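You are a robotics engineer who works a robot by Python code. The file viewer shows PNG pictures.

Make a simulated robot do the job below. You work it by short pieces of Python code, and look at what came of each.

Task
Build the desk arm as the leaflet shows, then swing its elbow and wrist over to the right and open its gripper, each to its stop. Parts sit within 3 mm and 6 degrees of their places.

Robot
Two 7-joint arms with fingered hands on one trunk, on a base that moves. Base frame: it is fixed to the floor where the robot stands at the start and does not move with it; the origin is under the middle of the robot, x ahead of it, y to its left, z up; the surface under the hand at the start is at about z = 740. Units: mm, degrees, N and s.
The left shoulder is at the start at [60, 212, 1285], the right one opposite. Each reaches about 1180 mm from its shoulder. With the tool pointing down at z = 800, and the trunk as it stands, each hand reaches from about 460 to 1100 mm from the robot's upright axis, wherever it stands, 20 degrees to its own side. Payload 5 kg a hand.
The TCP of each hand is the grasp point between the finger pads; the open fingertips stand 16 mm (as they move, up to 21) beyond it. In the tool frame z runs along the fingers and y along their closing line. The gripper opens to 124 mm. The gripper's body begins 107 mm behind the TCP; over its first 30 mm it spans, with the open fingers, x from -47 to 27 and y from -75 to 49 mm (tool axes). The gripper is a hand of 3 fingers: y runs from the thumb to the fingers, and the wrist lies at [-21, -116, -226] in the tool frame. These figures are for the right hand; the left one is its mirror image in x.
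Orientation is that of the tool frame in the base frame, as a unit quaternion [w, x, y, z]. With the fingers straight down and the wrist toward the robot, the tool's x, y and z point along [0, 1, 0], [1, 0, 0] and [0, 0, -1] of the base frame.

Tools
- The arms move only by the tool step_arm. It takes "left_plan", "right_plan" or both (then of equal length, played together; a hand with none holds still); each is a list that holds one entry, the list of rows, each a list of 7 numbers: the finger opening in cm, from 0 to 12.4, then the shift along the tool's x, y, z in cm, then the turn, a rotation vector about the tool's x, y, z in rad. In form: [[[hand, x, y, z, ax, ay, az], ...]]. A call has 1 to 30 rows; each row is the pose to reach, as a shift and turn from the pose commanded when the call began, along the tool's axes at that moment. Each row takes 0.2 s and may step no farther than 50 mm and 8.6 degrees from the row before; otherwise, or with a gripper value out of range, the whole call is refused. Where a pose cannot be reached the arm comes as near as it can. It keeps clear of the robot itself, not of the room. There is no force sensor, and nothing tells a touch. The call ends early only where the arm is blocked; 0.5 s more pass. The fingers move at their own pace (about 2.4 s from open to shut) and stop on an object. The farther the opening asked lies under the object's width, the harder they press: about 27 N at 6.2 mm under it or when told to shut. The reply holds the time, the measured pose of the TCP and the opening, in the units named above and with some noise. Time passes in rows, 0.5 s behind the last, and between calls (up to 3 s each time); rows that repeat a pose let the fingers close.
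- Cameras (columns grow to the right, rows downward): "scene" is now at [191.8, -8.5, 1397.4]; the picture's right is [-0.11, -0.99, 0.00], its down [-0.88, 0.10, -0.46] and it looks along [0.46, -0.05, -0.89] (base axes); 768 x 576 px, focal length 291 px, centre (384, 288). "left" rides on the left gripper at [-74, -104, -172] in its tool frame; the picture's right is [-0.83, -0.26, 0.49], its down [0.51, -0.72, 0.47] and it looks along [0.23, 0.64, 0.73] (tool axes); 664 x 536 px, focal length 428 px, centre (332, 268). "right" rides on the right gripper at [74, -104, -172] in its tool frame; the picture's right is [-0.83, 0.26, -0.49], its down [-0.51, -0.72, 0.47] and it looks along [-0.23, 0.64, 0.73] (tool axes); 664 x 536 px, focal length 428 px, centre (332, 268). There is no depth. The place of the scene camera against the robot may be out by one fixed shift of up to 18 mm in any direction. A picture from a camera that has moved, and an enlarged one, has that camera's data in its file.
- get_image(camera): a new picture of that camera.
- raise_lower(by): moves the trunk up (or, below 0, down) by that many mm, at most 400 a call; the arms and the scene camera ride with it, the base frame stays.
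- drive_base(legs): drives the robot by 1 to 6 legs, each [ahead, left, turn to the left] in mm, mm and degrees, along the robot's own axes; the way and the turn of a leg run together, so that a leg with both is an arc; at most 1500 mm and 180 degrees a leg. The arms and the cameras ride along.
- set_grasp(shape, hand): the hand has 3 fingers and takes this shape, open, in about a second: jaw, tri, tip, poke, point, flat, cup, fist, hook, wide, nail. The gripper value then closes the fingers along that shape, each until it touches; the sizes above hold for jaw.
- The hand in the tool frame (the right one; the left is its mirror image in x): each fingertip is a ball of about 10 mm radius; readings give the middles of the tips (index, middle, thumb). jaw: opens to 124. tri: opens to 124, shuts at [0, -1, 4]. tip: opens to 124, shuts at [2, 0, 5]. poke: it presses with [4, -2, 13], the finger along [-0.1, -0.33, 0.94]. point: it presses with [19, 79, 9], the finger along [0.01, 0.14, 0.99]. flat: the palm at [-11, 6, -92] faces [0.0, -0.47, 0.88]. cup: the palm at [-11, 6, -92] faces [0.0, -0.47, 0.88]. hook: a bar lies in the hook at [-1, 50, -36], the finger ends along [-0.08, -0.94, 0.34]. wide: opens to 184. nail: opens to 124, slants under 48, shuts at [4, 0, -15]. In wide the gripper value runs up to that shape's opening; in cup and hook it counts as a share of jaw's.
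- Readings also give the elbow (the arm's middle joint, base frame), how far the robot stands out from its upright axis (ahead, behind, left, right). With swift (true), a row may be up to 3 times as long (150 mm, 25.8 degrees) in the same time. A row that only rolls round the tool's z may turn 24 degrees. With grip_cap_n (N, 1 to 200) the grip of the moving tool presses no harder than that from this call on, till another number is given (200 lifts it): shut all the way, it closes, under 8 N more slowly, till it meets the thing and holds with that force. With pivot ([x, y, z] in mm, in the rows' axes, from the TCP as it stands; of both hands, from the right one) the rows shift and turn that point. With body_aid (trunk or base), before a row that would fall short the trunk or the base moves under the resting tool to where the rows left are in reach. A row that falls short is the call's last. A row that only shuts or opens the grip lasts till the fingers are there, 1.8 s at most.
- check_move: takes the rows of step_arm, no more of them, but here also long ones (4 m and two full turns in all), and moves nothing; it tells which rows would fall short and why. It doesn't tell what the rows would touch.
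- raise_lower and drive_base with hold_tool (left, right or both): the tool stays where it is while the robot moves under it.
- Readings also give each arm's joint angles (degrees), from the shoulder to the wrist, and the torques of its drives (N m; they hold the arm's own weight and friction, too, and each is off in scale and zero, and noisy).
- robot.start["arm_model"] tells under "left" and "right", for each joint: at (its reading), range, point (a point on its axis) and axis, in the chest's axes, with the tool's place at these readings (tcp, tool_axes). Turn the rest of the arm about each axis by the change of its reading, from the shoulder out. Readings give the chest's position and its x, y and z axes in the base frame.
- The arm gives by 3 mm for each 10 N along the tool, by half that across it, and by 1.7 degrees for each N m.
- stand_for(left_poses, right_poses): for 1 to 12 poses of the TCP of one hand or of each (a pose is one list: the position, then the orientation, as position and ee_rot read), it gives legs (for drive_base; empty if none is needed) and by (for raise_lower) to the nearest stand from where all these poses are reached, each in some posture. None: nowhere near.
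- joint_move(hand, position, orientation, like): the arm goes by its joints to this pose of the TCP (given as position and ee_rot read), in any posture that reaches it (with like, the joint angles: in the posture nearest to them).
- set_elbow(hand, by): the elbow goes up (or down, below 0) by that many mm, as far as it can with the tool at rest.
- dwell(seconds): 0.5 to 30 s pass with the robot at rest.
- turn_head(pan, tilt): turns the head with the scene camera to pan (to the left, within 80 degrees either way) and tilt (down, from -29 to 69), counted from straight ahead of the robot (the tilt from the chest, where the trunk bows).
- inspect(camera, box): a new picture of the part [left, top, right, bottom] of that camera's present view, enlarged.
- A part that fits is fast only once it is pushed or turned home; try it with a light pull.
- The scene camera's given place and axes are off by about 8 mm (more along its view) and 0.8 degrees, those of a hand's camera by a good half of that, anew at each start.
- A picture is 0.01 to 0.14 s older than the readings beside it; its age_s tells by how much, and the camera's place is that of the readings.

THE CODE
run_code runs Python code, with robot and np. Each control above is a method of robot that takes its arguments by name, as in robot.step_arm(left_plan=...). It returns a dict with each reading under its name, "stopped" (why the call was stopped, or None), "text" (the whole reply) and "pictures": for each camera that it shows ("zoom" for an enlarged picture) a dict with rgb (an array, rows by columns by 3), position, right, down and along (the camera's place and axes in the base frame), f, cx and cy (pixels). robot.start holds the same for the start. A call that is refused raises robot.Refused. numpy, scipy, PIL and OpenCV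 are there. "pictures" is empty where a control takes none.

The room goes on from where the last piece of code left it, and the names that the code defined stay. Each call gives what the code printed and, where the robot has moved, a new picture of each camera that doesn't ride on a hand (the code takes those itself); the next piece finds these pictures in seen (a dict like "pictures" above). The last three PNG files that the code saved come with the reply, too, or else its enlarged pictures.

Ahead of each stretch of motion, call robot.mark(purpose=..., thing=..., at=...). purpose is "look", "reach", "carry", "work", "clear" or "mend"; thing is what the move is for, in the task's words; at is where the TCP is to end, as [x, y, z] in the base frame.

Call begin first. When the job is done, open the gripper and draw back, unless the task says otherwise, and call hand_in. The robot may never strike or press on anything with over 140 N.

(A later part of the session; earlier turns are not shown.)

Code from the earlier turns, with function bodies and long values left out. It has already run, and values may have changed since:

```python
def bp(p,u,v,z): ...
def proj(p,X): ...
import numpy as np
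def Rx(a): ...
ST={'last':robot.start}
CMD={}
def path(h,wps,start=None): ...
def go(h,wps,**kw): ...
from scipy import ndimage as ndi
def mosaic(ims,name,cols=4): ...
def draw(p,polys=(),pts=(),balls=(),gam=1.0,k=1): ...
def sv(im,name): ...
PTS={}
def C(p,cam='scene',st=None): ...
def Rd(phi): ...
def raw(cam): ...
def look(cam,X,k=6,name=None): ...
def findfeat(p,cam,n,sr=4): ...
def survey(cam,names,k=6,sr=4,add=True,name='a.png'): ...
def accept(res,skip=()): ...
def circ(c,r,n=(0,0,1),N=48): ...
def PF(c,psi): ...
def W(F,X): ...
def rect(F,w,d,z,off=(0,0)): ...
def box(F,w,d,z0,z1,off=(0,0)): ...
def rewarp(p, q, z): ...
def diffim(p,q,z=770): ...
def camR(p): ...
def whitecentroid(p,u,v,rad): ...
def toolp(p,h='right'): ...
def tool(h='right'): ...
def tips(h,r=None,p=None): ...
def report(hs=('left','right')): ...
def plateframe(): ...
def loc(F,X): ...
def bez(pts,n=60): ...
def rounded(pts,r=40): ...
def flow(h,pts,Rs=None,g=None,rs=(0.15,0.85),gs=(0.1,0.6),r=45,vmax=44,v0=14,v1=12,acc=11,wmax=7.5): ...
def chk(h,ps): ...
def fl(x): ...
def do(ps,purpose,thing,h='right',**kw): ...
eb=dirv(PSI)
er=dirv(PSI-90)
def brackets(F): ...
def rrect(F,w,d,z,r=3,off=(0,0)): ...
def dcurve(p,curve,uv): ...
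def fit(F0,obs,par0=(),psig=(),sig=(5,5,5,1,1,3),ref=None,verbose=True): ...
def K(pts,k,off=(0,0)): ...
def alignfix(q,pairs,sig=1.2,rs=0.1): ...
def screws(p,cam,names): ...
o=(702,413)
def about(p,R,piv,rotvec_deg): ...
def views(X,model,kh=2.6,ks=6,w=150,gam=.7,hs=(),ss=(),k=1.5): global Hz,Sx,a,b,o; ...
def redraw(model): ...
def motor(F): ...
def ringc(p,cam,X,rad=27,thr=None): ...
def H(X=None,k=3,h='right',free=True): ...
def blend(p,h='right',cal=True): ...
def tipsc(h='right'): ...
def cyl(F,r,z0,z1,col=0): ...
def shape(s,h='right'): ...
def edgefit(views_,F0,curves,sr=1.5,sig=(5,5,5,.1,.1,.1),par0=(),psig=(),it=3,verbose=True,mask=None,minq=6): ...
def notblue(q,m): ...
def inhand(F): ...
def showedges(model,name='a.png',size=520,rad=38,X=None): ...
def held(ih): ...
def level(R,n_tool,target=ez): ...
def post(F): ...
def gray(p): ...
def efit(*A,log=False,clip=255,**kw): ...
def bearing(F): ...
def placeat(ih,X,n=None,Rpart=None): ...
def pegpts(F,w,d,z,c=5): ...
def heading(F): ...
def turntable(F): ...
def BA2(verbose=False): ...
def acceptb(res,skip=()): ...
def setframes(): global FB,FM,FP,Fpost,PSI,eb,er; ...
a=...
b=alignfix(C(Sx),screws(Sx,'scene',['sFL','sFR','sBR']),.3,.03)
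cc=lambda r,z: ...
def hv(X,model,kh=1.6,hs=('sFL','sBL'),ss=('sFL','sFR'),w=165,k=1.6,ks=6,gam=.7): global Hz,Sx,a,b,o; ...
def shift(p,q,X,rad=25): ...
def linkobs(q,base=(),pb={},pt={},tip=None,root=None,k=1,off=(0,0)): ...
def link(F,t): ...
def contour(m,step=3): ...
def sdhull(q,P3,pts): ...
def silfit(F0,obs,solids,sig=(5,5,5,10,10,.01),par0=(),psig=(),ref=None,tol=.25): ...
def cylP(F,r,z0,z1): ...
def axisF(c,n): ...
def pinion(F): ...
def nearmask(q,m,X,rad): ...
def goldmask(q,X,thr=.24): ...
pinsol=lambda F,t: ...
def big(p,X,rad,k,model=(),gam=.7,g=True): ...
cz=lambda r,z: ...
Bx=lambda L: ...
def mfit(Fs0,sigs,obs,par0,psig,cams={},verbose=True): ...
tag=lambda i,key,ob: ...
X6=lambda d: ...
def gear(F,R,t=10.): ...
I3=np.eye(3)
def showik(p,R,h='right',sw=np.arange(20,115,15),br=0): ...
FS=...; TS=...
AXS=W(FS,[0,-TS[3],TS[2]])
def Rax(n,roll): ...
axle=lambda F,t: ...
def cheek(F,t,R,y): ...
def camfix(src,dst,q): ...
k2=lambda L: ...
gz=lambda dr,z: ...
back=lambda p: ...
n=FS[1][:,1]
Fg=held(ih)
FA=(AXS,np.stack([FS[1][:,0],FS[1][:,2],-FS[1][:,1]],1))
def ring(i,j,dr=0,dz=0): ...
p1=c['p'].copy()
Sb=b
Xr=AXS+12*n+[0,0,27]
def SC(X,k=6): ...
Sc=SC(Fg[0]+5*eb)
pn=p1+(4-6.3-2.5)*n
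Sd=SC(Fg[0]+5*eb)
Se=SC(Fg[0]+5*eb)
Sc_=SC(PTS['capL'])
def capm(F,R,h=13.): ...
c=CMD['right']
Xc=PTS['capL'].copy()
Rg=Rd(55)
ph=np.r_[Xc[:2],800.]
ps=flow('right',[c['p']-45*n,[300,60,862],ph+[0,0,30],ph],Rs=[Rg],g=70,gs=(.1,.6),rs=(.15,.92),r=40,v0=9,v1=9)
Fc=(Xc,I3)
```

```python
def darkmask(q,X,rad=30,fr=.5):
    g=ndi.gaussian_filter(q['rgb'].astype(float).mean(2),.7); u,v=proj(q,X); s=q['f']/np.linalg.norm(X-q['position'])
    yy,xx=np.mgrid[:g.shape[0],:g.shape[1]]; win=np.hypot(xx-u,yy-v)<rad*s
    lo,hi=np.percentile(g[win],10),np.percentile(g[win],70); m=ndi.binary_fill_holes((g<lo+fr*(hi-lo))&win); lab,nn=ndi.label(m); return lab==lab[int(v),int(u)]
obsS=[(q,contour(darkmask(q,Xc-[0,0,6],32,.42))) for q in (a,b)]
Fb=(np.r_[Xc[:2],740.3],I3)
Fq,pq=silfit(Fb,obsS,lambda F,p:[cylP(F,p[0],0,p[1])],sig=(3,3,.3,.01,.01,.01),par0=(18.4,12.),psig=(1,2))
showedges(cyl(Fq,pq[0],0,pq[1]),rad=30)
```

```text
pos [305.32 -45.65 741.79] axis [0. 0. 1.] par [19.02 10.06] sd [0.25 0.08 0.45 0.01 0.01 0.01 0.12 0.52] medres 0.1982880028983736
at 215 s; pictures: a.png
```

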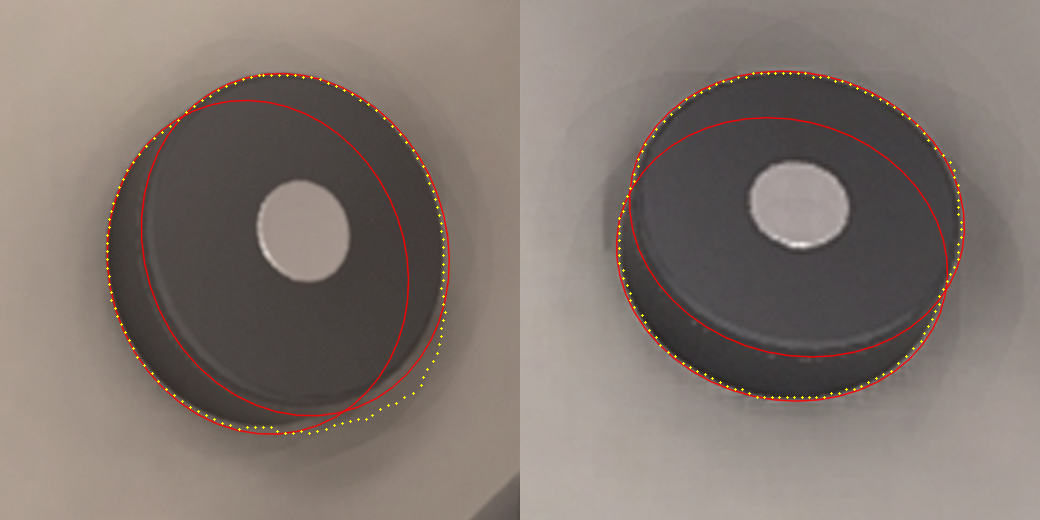

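```python
Xc=np.r_[Fq[0][:2],752.5]; Rt=Rg@Rx(1.5); pg=np.r_[Xc[:2],754.6]-2.3*Rg[:,1]
ps=path('right',[dict(p=pg+[0,0,12],R=Rt,g=48,v=7),dict(p=pg,g=48,v=4)])
do(ps,'reach','large cap'); print(ST['last']['right_fingertips'])
go('right',[dict(g=38,n=1),dict(g=22,n=3)],grip_cap_n=18); print(ST['last']['right_fingertips'])
do(path('right',[dict(p=pg+[0,0,24],v=8)]),'carry','large cap'); print(ST['last']['right_fingertips'])
Fc=(Xc+[0,0,23],I3)
hv(Fc[0],capm(Fc,18.7,12.2),kh=2.5,hs=(),ss=(),w=110,gam=.5)
```

```text
every row is in reach
right tcp [302.69 -44.41 756.26] err [-1.31  3.12  1.66] (read [-0.2   1.04  1.4 ] ) aerr [ 0.14 -0.11 -0.13] w 43.3 q [ 81.  64. -94. 119.  41. -37.  33.]
[[12.5, 31.8, 5.5], [-11.3, 30.5, 4.5], [1.8, -27.8, 3.2]]
right tcp [301.54 -46.22 756.8 ] err [-2.46  1.31  2.2 ] (read [-1.    1.14  1.8 ] ) aerr [-0.02 -0.04 -0.24] w 33.3 q [ 81.  64. -94. 120.  41. -38.  33.]
[[12.9, 25.2, 3.6], [-14.4, 24.4, 3.4], [1.2, -23.3, 1.8]]
every row is in reach
right tcp [304.35 -47.24 777.39] err [ 0.35  0.3  -1.21] (read [-0.6   0.54 -1.9 ] ) aerr [-0.08 -0.1  -0.26] w 25.1 q [ 83.  64. -94. 121.  43. -39.  32.]
[[11.4, 20.3, 4.1], [-13.2, 21.0, 3.6], [0.3, -18.2, 2.2]]
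at 220 s; pictures: scene, a.png, b.png
```

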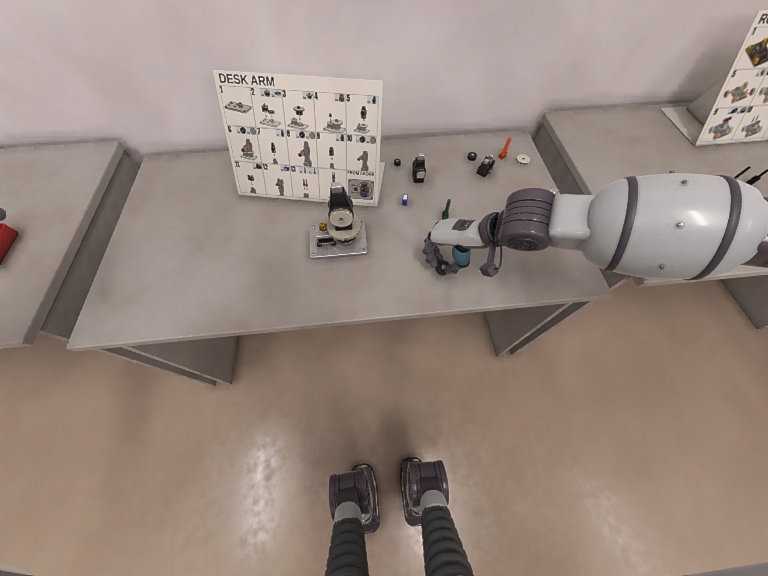

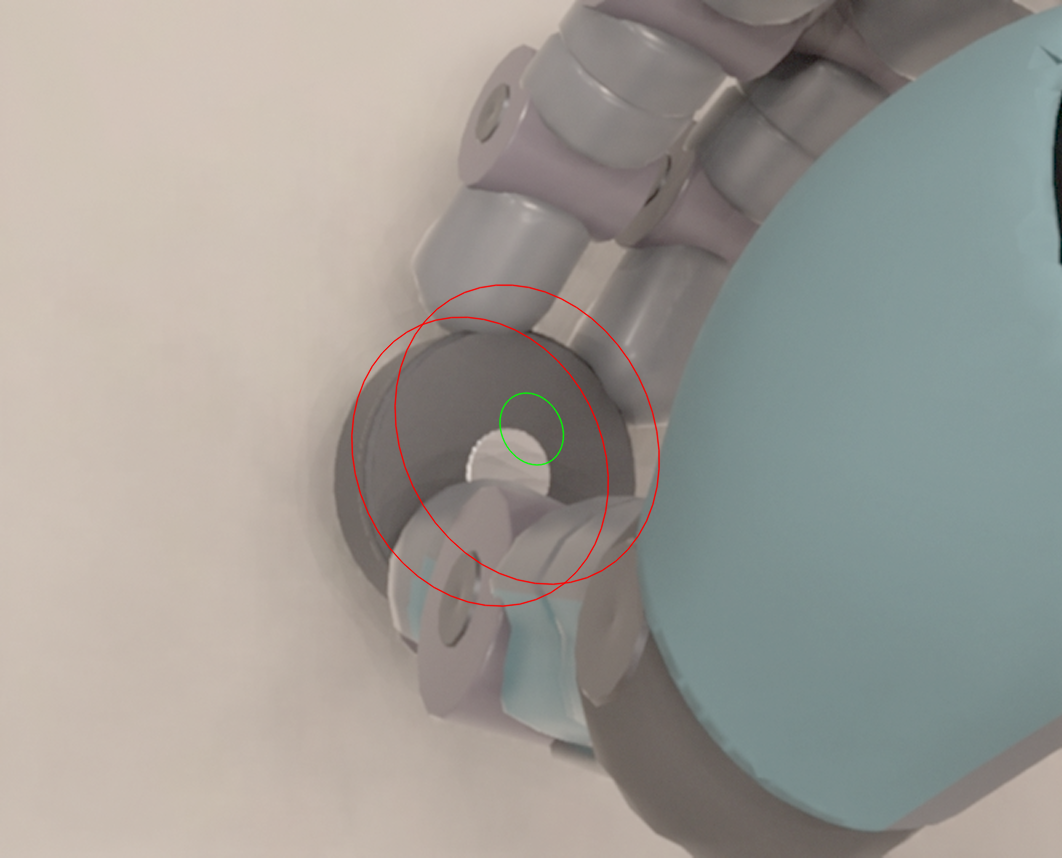

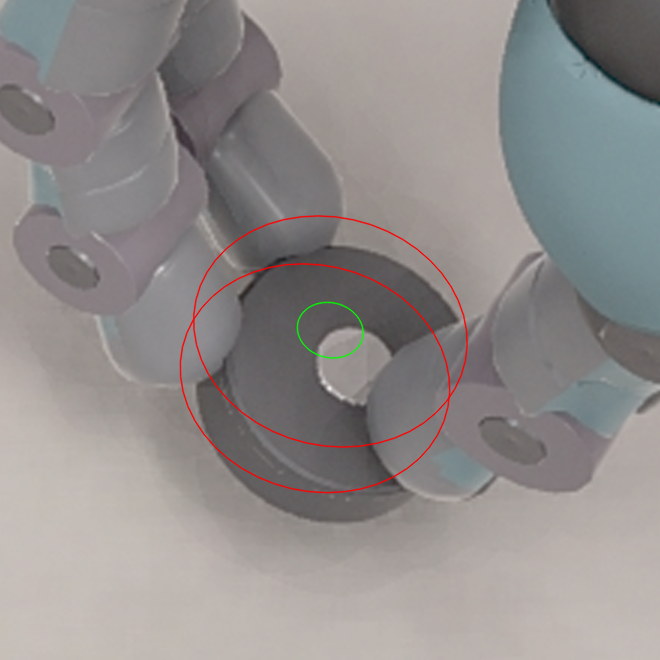

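```python
Fc=(Xc,I3)
hv(Xc+[0,0,10],capm(Fc,18.7,12.2),kh=2.5,hs=(),ss=(),w=110,gam=.5)
```

```text
at 220 s; pictures: a.png, b.png
```

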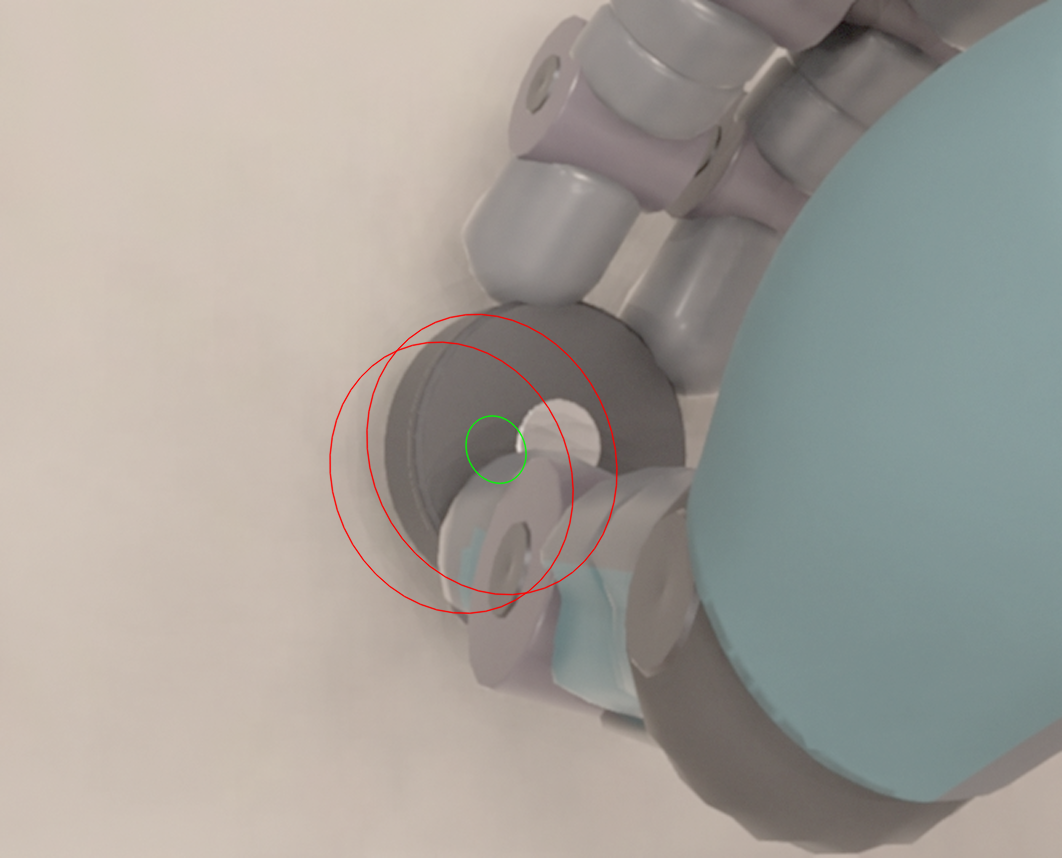

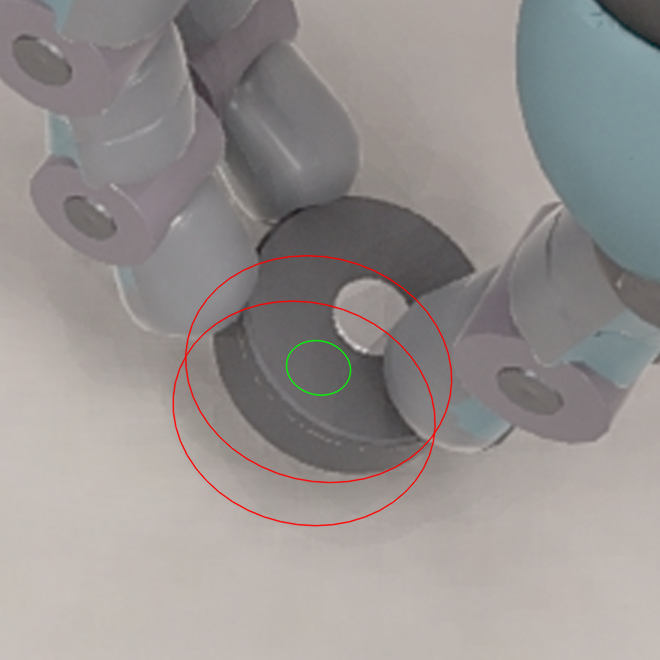

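```python
ka=lambda L:[(u/1.6,v/1.6) for u,v in L]; kb=lambda L:[((u+o[0])/3,(v+o[1])/3) for u,v in L]
CR=18.7
obs=[(a,cz(CR-.6,-.6),ka([(500,310),(590,305),(640,335),(675,385),(685,440)])),(a,cz(CR-1.2,0),ka([(420,400),(418,440),(422,480),(438,520)])),
     (a,cz(CR,-11.8),ka([(388,420),(386,470),(400,515),(435,562)])),(a,lambda F,p:W(F,[0,0,.8]),ka([(559,440)])),
     (b,cz(CR-.6,-.6),kb([(262,245),(300,208),(345,196),(400,207),(445,237),(474,272)])),(b,cz(CR,-1.4),kb([(243,370),(275,408),(320,438),(360,447)])),
     (b,cz(CR,-11.8),kb([(213,340),(230,395),(270,440),(330,468),(390,470),(425,455)])),(b,lambda F,p:W(F,[0,0,.8]),kb([(371,316)]))]
Fq,_=fit((Xc+[0,0,12],I3),obs,sig=(10,10,10,30,30,.01),ref=(Xc,I3))
ih=inhand(Fq); print('in tool',ih[0],ih[1][:,2],'tilt',np.degrees(np.arccos(Fq[1][2,2])),'lowest',circ(W(Fq,[0,0,-12.2]),CR,Fq[1][:,2])[:,2].min())
redraw(capm(Fq,CR,12.2))
```

```text
pos [302.8  -49.4  770.86] loc [-2.53 -3.75 18.36] rot [  7.33 -11.93   0.  ] par [] sd [0.36 0.14 0.58 1.61 0.8  0.01]
res mm [-0.55  0.08  0.25  0.25 -0.26  0.35 -0.09  0.01  0.02 -0.12 -0.17 -0.42 -0.69 -0.29  0.22 -0.54 -0.06 -0.13 -0.62 -0.97 -0.8   0.58  0.09  0.08 -0.19 -0.06
 -0.27 -0.42 -0.24  0.42  0.57 -0.16 -0.15]
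in tool [-0.08 -2.02  7.8 ] [ 0.1  -0.25 -0.96] tilt 14.001755236483914 lowest 754.5021275662452
at 220 s; pictures: a.png, b.png
```

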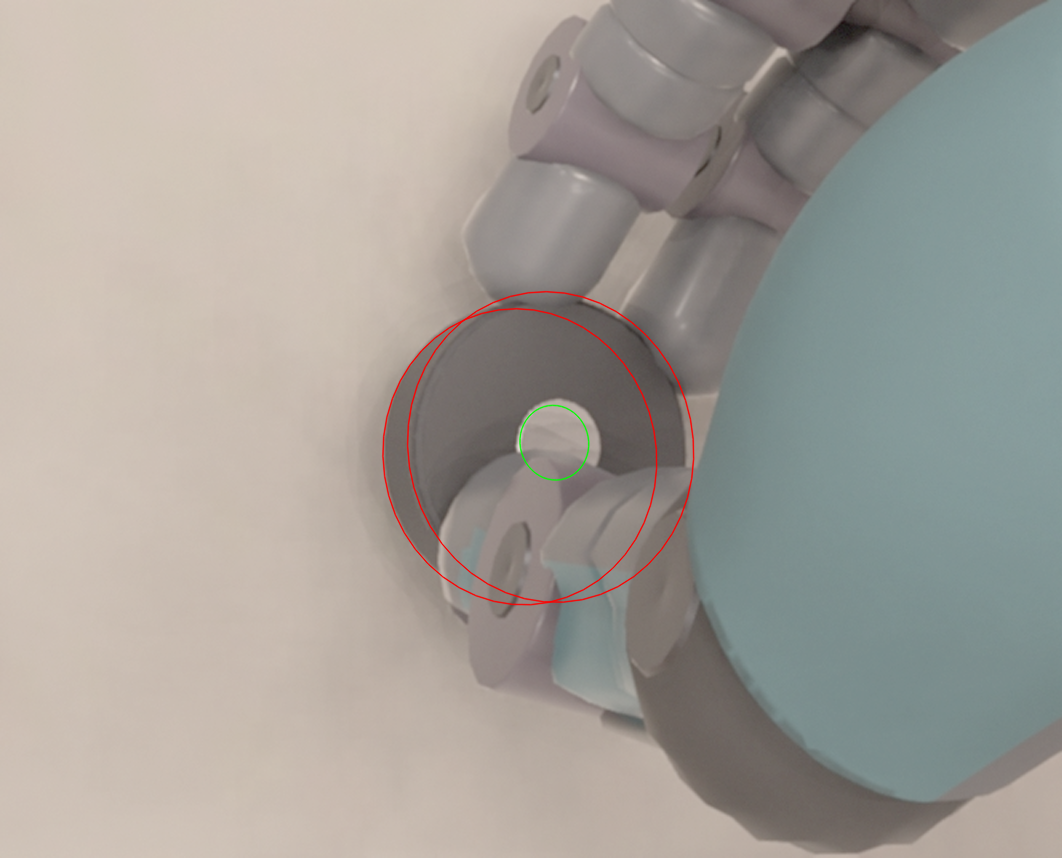

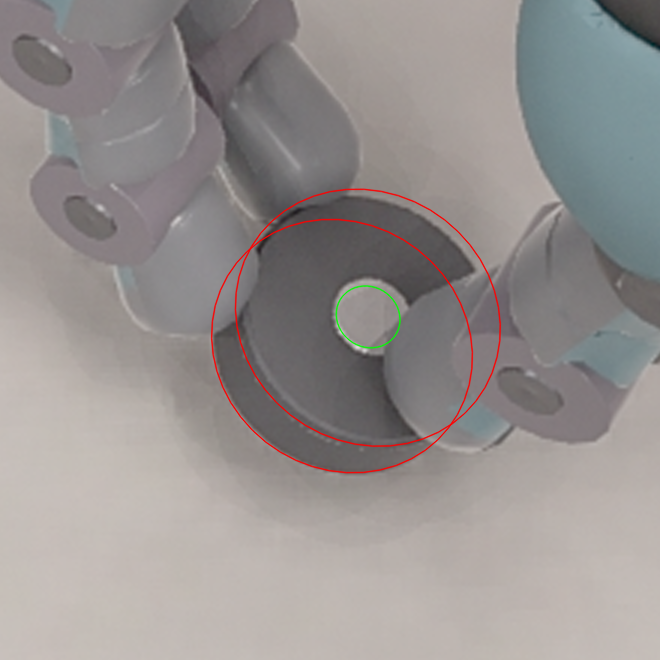

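```python
pa,Ra=placeat(ih,np.r_[Fq[0][:2],752.2]); print(pa)
do(path('right',[dict(p=pa+[0,0,4],R=Ra,n=3),dict(p=pa,n=2)]),'mend','large cap',quiet=True)
go('right',[dict(g=48,n=3)],grip_cap_n=200,quiet=True)
Rg=Rd(55); ph=np.r_[Fq[0][:2],785.]
do(path('right',[dict(p=ph,R=Rg,v=10)]),'mend','large cap',quiet=True)
r=shape('nail')
Xc=np.r_[Fq[0][:2],752.5]; Fc=(Xc,I3)
hv(Xc,capm(Fc,18.7,12.2),kh=2.5,hs=(),ss=(),w=110,gam=.5)
```

```text
[305.55 -46.59 759.23]
every row is in reach
every row is in reach
116.6 [[0.9, 70.3, 3.0], [-13.0, -3.7, -54.5], [-0.6, -72.5, 2.2]] 225.4
at 225 s; pictures: scene, a.png, b.png
```

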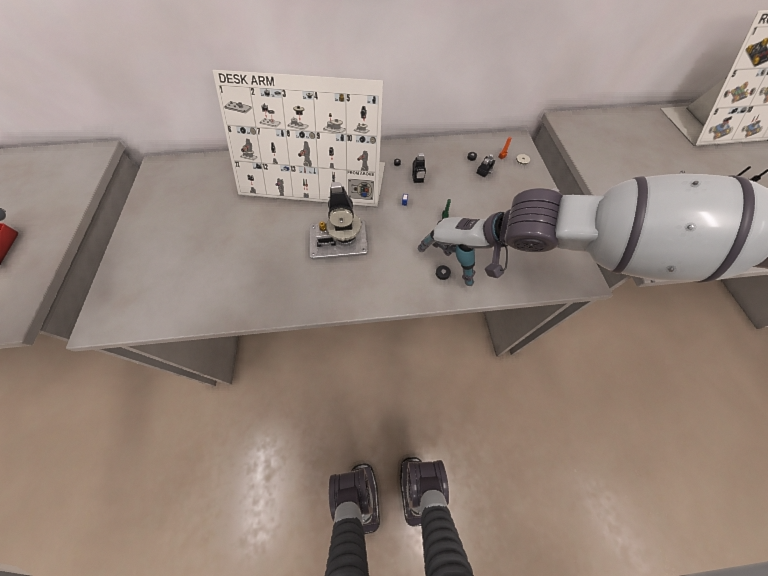

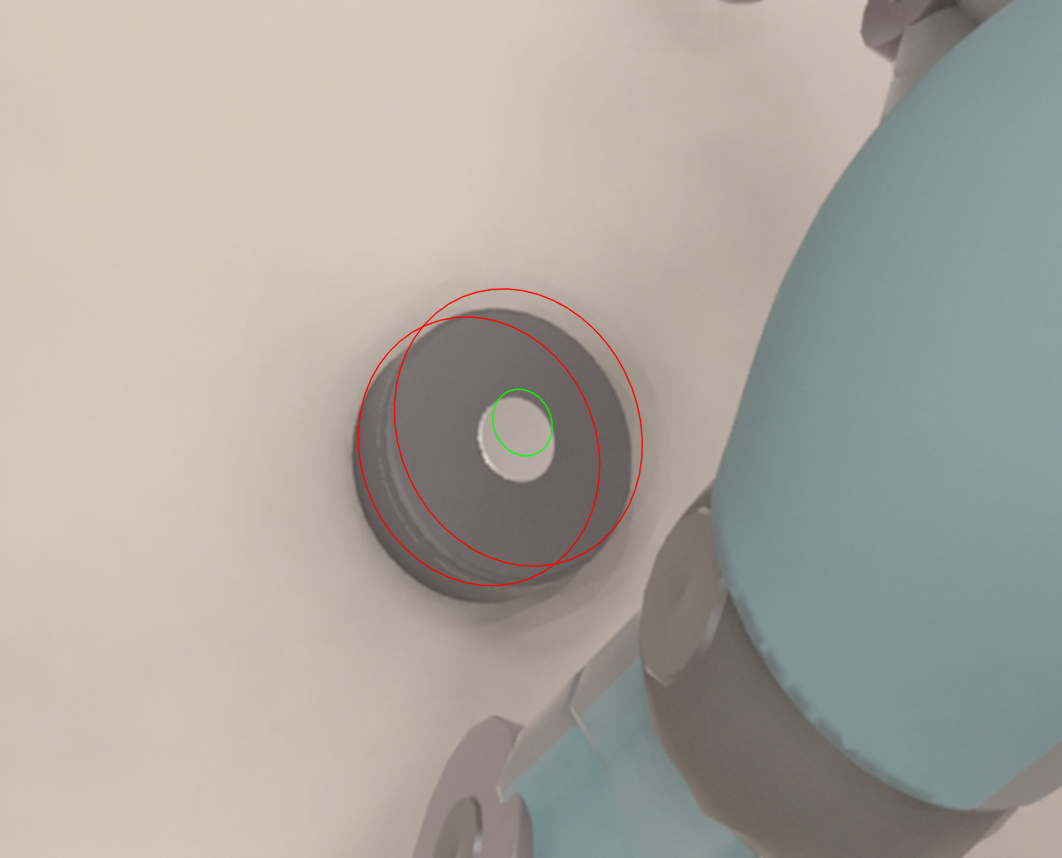

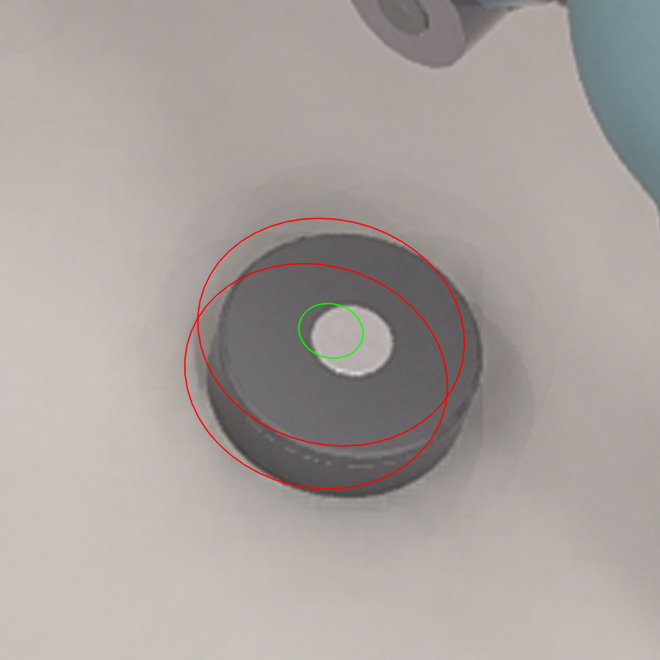

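```python
Xa=bp(a,516/1.6,439/1.6,753.4); Xb_=bp(b,(352+o[0])/3,(340+o[1])/3,753.4); print(Xa,Xb_)
Xc=np.r_[(Xa[:2]+Xb_[:2])/2,752.5]; Rt=Rg@Rx(-0.7); pg=np.r_[Xc[:2],735.3]-2.8*Rg[:,0]
ps=path('right',[dict(p=pg+[0,0,36],R=Rt,g=46,n=5),dict(p=pg+[0,0,10],v=7),dict(p=pg,v=5)])
do(ps,'reach','large cap'); print(ST['last']['right_fingertips'])
Fc=(Xc,I3); hv(Xc,capm(Fc,18.7,12.2),kh=2.5,hs=(),ss=(),w=110,gam=.5)
```

```text
[300.66 -51.6  753.4 ] [301.07 -52.23 753.4 ]
every row is in reach
right tcp [302.41 -52.88 736.48] err [-0.76  0.64  1.18] (read [-0.06 -0.78  1.2 ] ) aerr [ 0.1   0.08 -0.11] w 44.8 q [ 79.  64. -95. 118.  37. -33.  34.]
[[2.1, 32.7, -14.9], [-11.9, -5.6, -57.3], [3.1, -34.8, -16.6]]
at 228 s; pictures: scene, a.png, b.png
```

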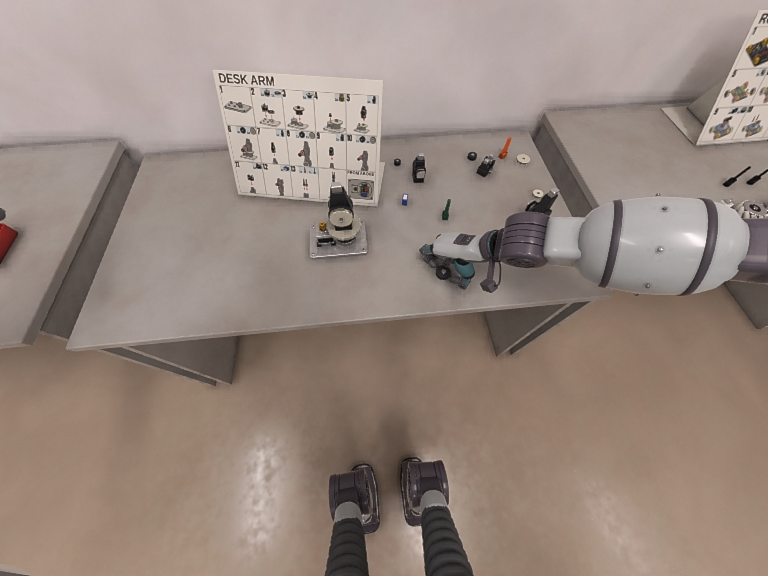

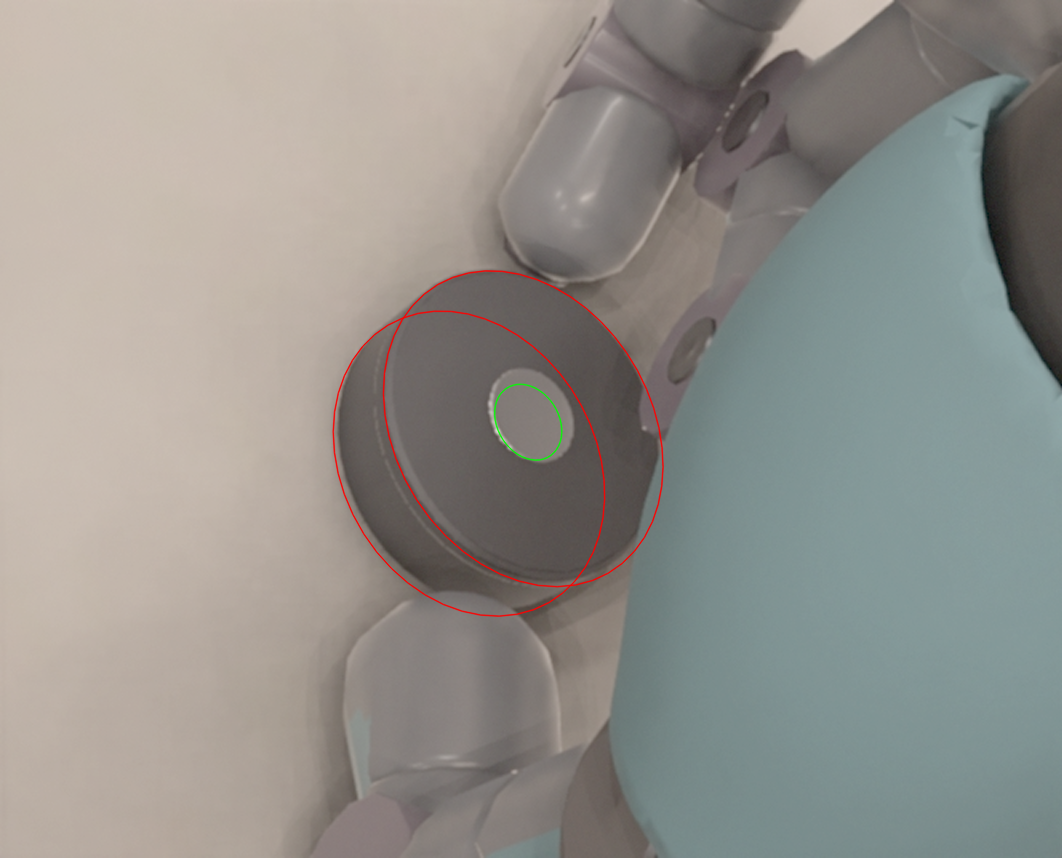

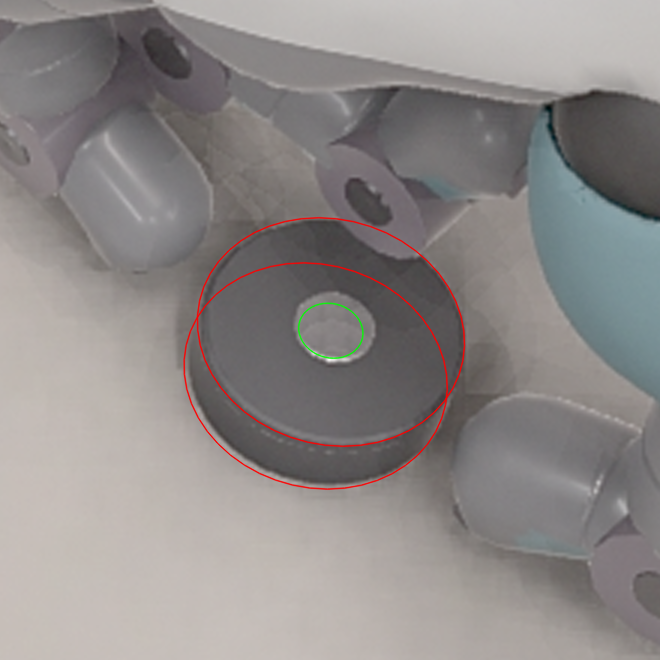

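```python
go('right',[dict(g=26,n=4)],grip_cap_n=10); print(ST['last']['right_fingertips'])
do(path('right',[dict(p=pg+[0,0,24],v=8)]),'carry','large cap'); print(ST['last']['right_fingertips'])
Fc=(Xc+[0,0,23],I3)
hv(Fc[0],capm(Fc,18.7,12.2),kh=2.5,hs=(),ss=(),w=110,gam=.5)
```

```text
right tcp [302.51 -52.9  736.75] err [-0.65  0.62  1.45] (read [-0.06 -0.88  1.4 ] ) aerr [ 0.09  0.05 -0.12] w 29.1 q [ 79.  64. -95. 118.  37. -33.  34.]
[[3.6, 23.9, -14.1], [-12.0, -5.5, -68.4], [3.4, -27.5, -15.9]]
every row is in reach
right tcp [301.26 -53.11 760.3 ] err [-1.9   0.42  1.  ] (read [-0.36  0.52  0.9 ] ) aerr [ 0.16  0.15 -0.17] w 29.1 q [ 81.  65. -94. 120.  39. -35.  33.]
[[3.6, 23.9, -14.1], [-11.9, -3.4, -71.5], [3.4, -27.5, -15.9]]
at 231 s; pictures: scene, a.png, b.png
```

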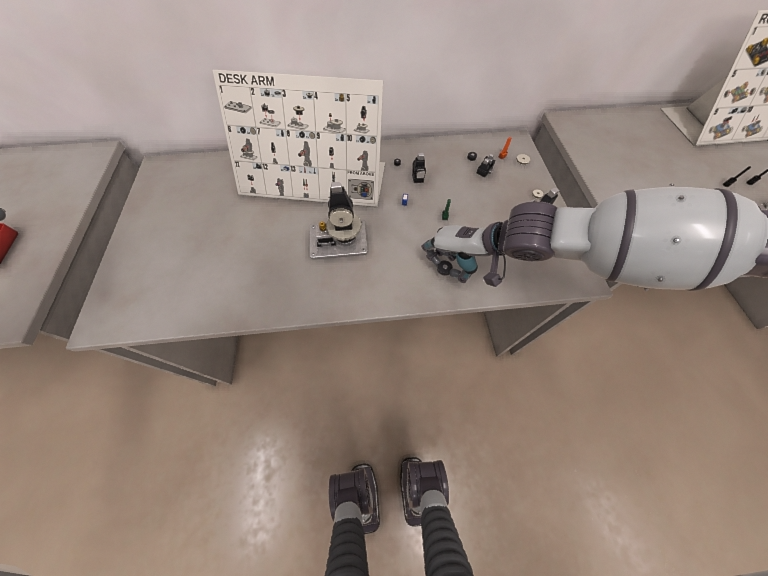

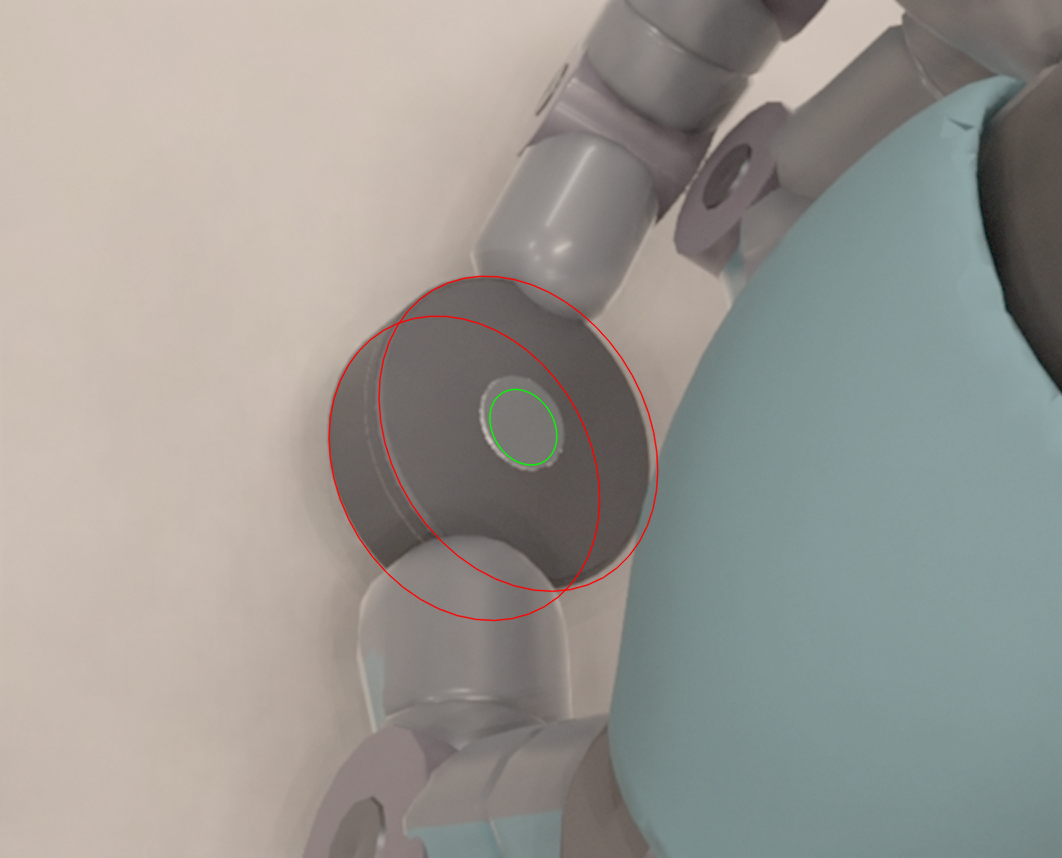

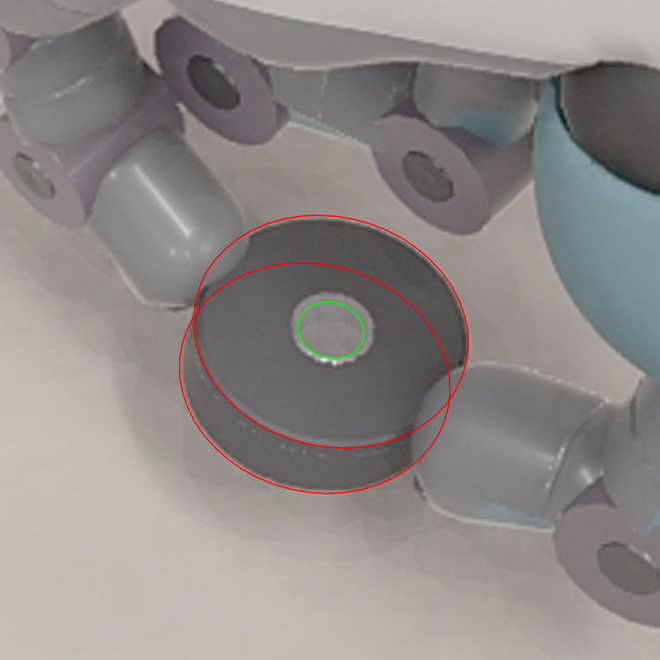

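```python
ih=inhand(Fc); print(ih[0]); c=CMD['right']
R1=Rax(n,62); p1=AXS-(7+12.2)*n-R1@ih[0]
ps=flow('right',[np.r_[c['p'][:2],850],p1-55*n+35*er+[0,0,5],p1-25*n,p1],Rs=[R1],rs=(.14,.86),r=45,v0=10,v1=7,vmax=36,acc=7,wmax=6.5)
for p,R,g in ps[::3]: print(np.round(p),'wrist',np.round(p+R@[-21,-116,-226]),'cam',np.round(p+R@[74,-104,-172]))
do(ps,'carry','large cap'); print(ST['last']['right_fingertips'])
Fc=held(ih); FG=(AXS+9*n,FA[1])
hv(Fc[0]+12*n,capm(Fc,18.7,12.2)+gear(FG,26.8,9.2)[:1]+axle(FS,TS)[:1],kh=2,hs=(),ss=(),w=150,gam=.55)
```

```text
[  2.8   0.2 -16.2]
[303. -54. 773.] wrist [ 252. -163.  997.] cam [182. -98. 943.]
[303. -49. 828.] wrist [ 234. -151. 1052.] cam [166. -95. 987.]
[302. -14. 852.] wrist [ 192. -105. 1064.] cam [136. -69. 977.]
[300.  30. 855.] wrist [ 153.  -58. 1045.] cam [117. -43. 942.]
[298.  74. 858.] wrist [ 122.  -21. 1016.] cam [113. -22. 907.]
[296. 118. 861.] wrist [101.   8. 983.] cam [122.  -6. 876.]
[298. 162. 863.] wrist [ 97.  30. 947.] cam [148.   9. 852.]
[330. 203. 859.] wrist [130.  62. 931.] cam [191.  41. 842.]
every row is in reach
right tcp [339.87 204.54 860.59] err [-0.21 -0.37  1.89] (read [-1.28 -1.72  1.3 ] ) aerr [ 0.04 -0.15 -0.03] w 29.1 q [  88.   35. -112.  119.  -30.  -59.  -10.]
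[[3.6, 23.9, -14.1], [-11.9, -3.4, -71.5], [3.4, -27.5, -15.9]]
at 236 s; pictures: scene, a.png, b.png
```

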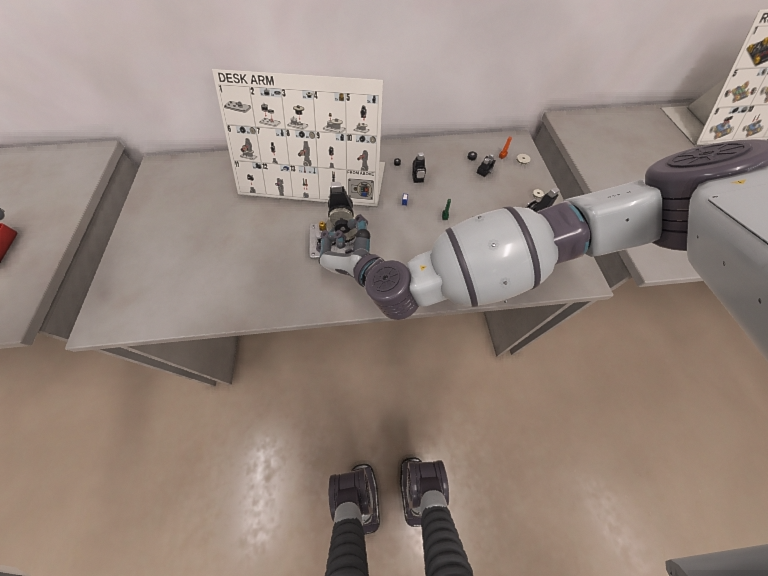

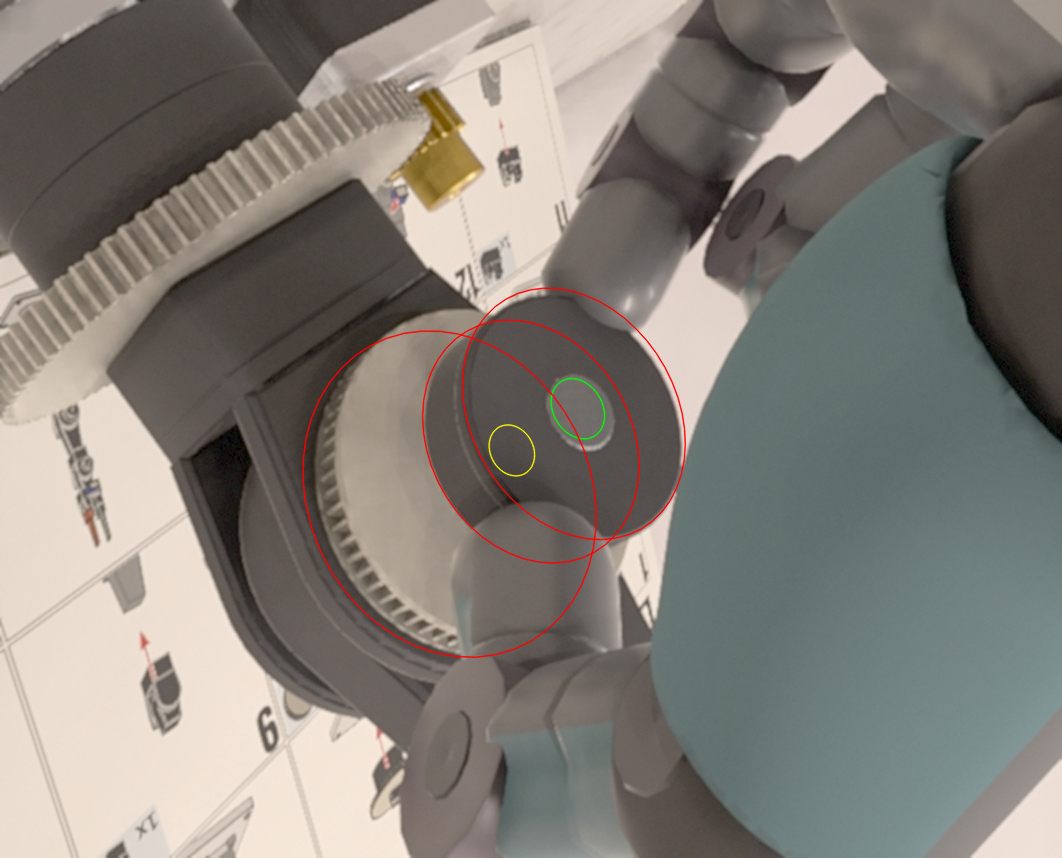

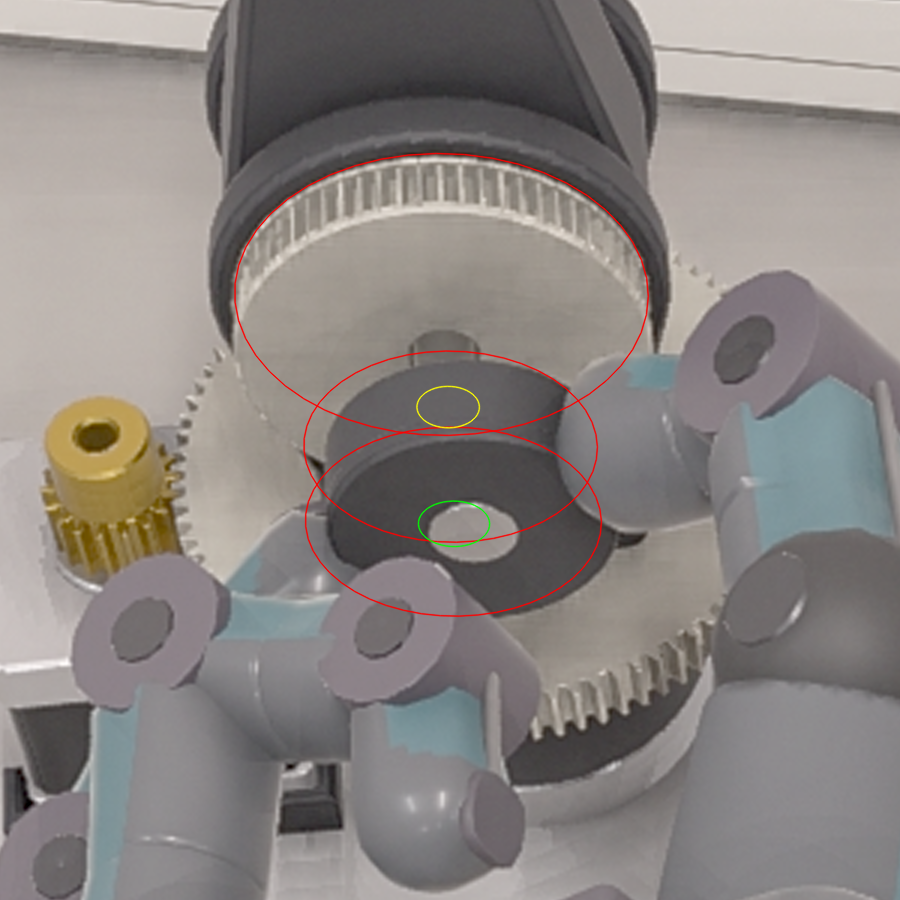

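```python
Xm=AXS-2*n
A=big(a,Xm,135,3.7); B=big(b,Xm,90,5.5)
sv(draw(A,[],gam=.5),'a.png'); sv(draw(B,[],gam=.6),'b.png')
```

```text
at 236 s; pictures: a.png, b.png
```

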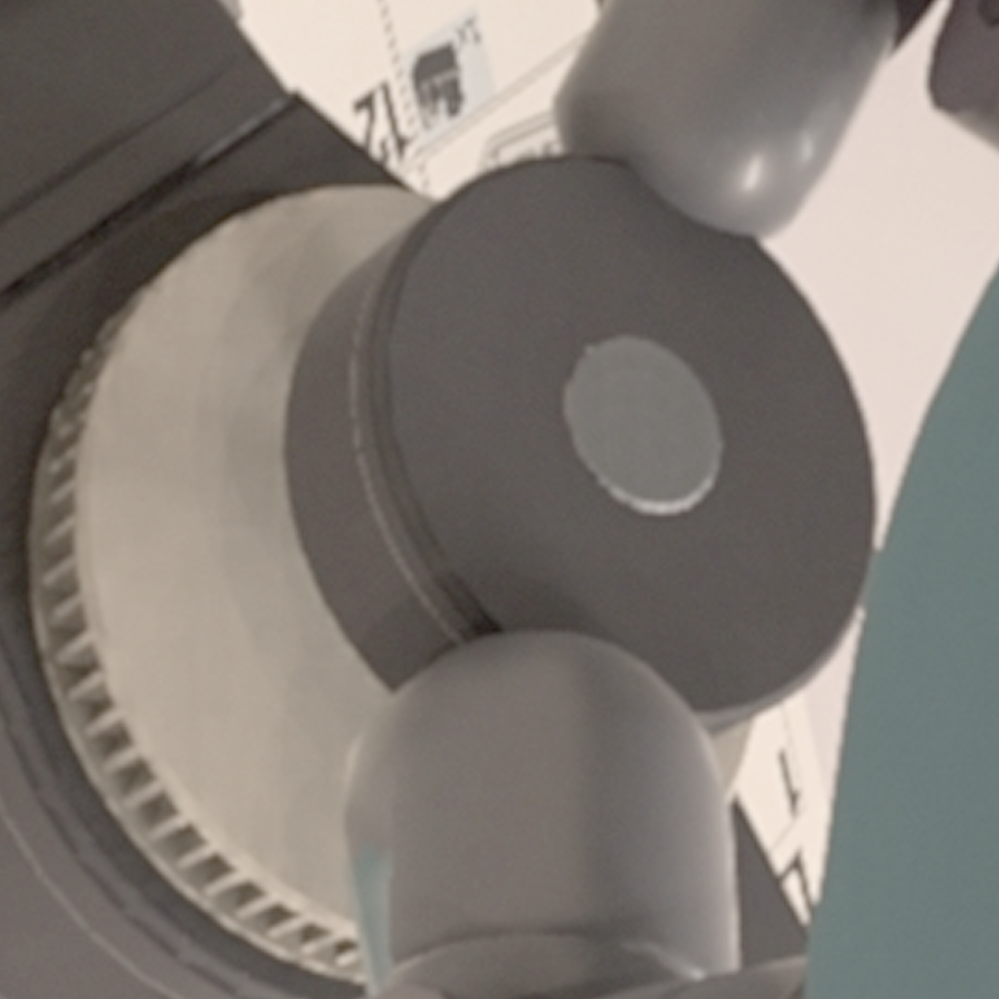

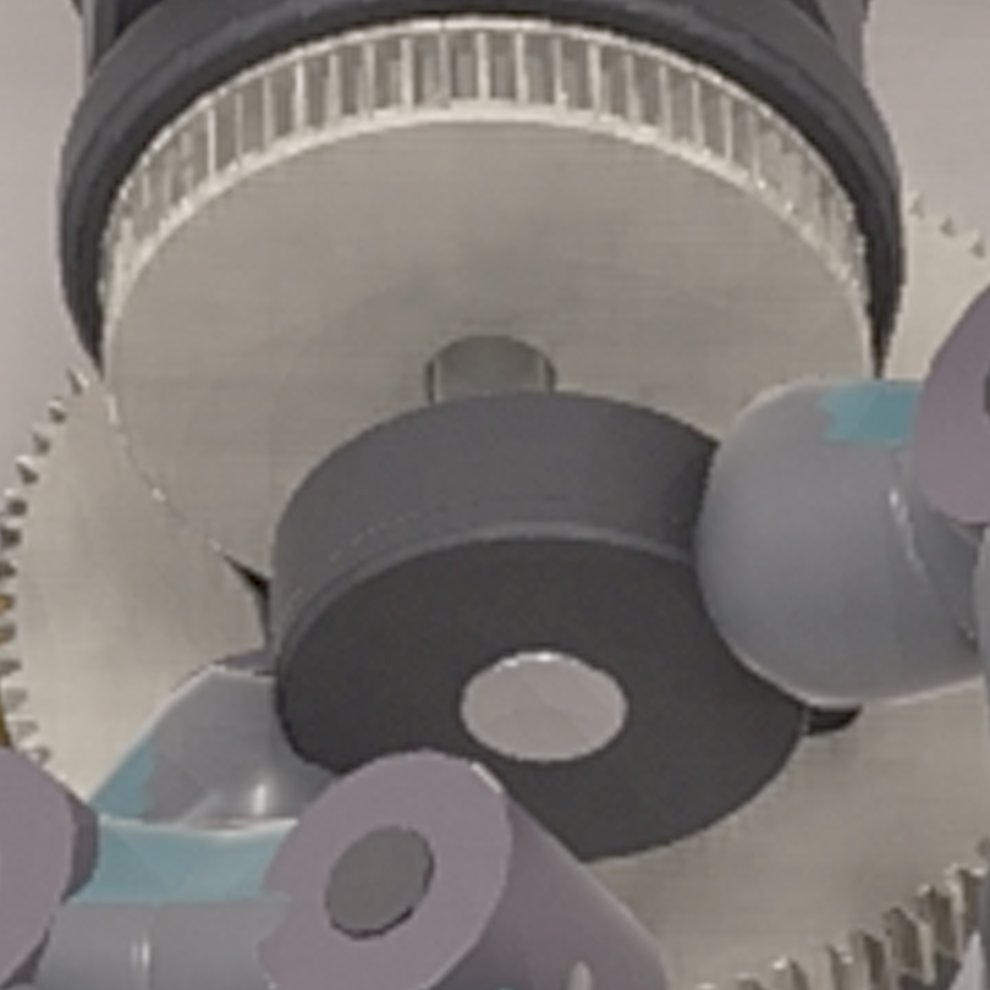

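```python
def discobs(i,q,key,jR,jh,ch,back=(),face=(),sil=(),dot=None,hole=None):
    ob=[]; cf=lambda dr,zf:(lambda F,p:circ(W(F,[0,0,zf(p)]),p[jR]+dr,F[1][:,2],120))
    if len(back): ob.append((i,q,cf(-.15,lambda p:-p[jh]+.3),back,key))
    if len(face): ob.append((i,q,cf(-ch,lambda p:0),face,key))
    if len(sil): ob.append((i,q,cf(-.35*ch,lambda p:-.5*ch),sil,key))
    if dot is not None: ob.append((i,q,lambda F,p:W(F,[0,0,.5]),[dot],key))
    if hole is not None: ob.append((i,q,lambda F,p:F[0],[hole],key))
    return ob
ob=discobs(0,A,'h',0,1,.5,back=[(60,400),(30,500),(30,610),(55,690),(110,790),(190,885),(290,960)],face=[(95,400),(80,500),(95,610),(140,720),(210,820),(300,900)],sil=[(150,283),(215,225),(280,195),(350,184),(400,188)])
ob+=discobs(0,B,'s',0,1,.5,back=[(130,165),(200,97),(320,40),(480,15),(620,33),(740,88),(830,170)],face=[(150,262),(250,175),(360,133),(490,120),(620,138),(740,188),(830,265)],sil=[(105,370),(160,495),(235,565),(875,370)])
ob+=discobs(1,A,'h',2,3,1.,back=[(345,275),(305,340),(286,430),(296,520),(335,610),(385,683)],face=[(410,260),(390,340),(395,430),(425,520),(480,605)],sil=[(470,183),(530,160),(590,155),(790,275),(840,365),(870,470),(872,550),(830,650),(770,700)],dot=(643,425))
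ob+=discobs(1,B,'s',2,3,1.,back=[(280,525),(330,455),(420,408),(530,390),(630,403),(710,440)],face=[(305,635),(370,575),(450,545),(540,538),(630,548),(695,568)],sil=[(277,700),(300,752),(600,860),(690,840),(760,797),(803,735)],dot=(544,706))
(FGq,Fq),pq=mfit([FG,Fc],[(.3,.4,1,.3,.3,.01),(4,4,4,10,10,.01)],ob,[26.8,9.2,18.6,12.2],[.5,.5,.5,1],cams=dict(h=1.2,s=.05))
FAX=(FGq[0]-9*n,FS[1]); print('gear',loc((AXS,FS[1]),FGq[0]))
print('front',loc(FAX,Fq[0]),'lead face',loc(FAX,W(Fq,[0,0,-pq[3]])),'axis',FS[1].T@-Fq[1][:,2]*57.3)
```

```text
pose 0 [351.67 206.52 856.16] head -164.0 axis [-55.87 -12.72  -0.16] sd [0.12 0.36 0.36 0.28 0.27 0.01]
pose 1 [323.99 197.52 855.95] head 100.99 axis [-56.21 -11.14  -0.11] sd [0.17 0.38 0.35 0.57 0.44 0.01]
par [27.15  9.25 18.64 12.04] sd [0.12 0.19 0.08 0.19]
cams {'h': array([-0.76, -2.5 , -0.6 ]), 's': array([ 0., -0.,  0.])}
res [-0.25 -0.1  -0.01 -0.4  -0.77 -0.58  0.27  0.18  0.24  0.1  -0.06  0.03  0.4   0.12  0.12  0.11  0.   -0.17  0.41  0.2   0.04  0.14  0.15 -0.12 -0.01 -0.24
 -0.04  0.04 -0.06 -0.15 -0.2   0.   -0.06 -0.38  0.12  0.21  0.04 -0.09 -0.07 -0.06 -0.21 -0.    0.16  0.04  0.03  0.06  0.14 -0.15 -0.12  0.1   0.14 -0.14
 -0.1   0.08 -0.06 -0.14 -0.01 -0.25  0.07  0.07  0.08  0.18  0.09 -0.29 -0.01 -0.   -0.04 -0.23 -0.13  0.09  0.13 -0.14  0.02  0.2   0.12  0.06  0.05  0.15]
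gear [-0.12  8.65  0.01]
front [  2.6  -19.99  -0.17] lead face [ 2.95 -7.95 -0.16] axis [ 1.67 57.28  0.04]
at 236 s; pictures: none, as the robot has not moved
```

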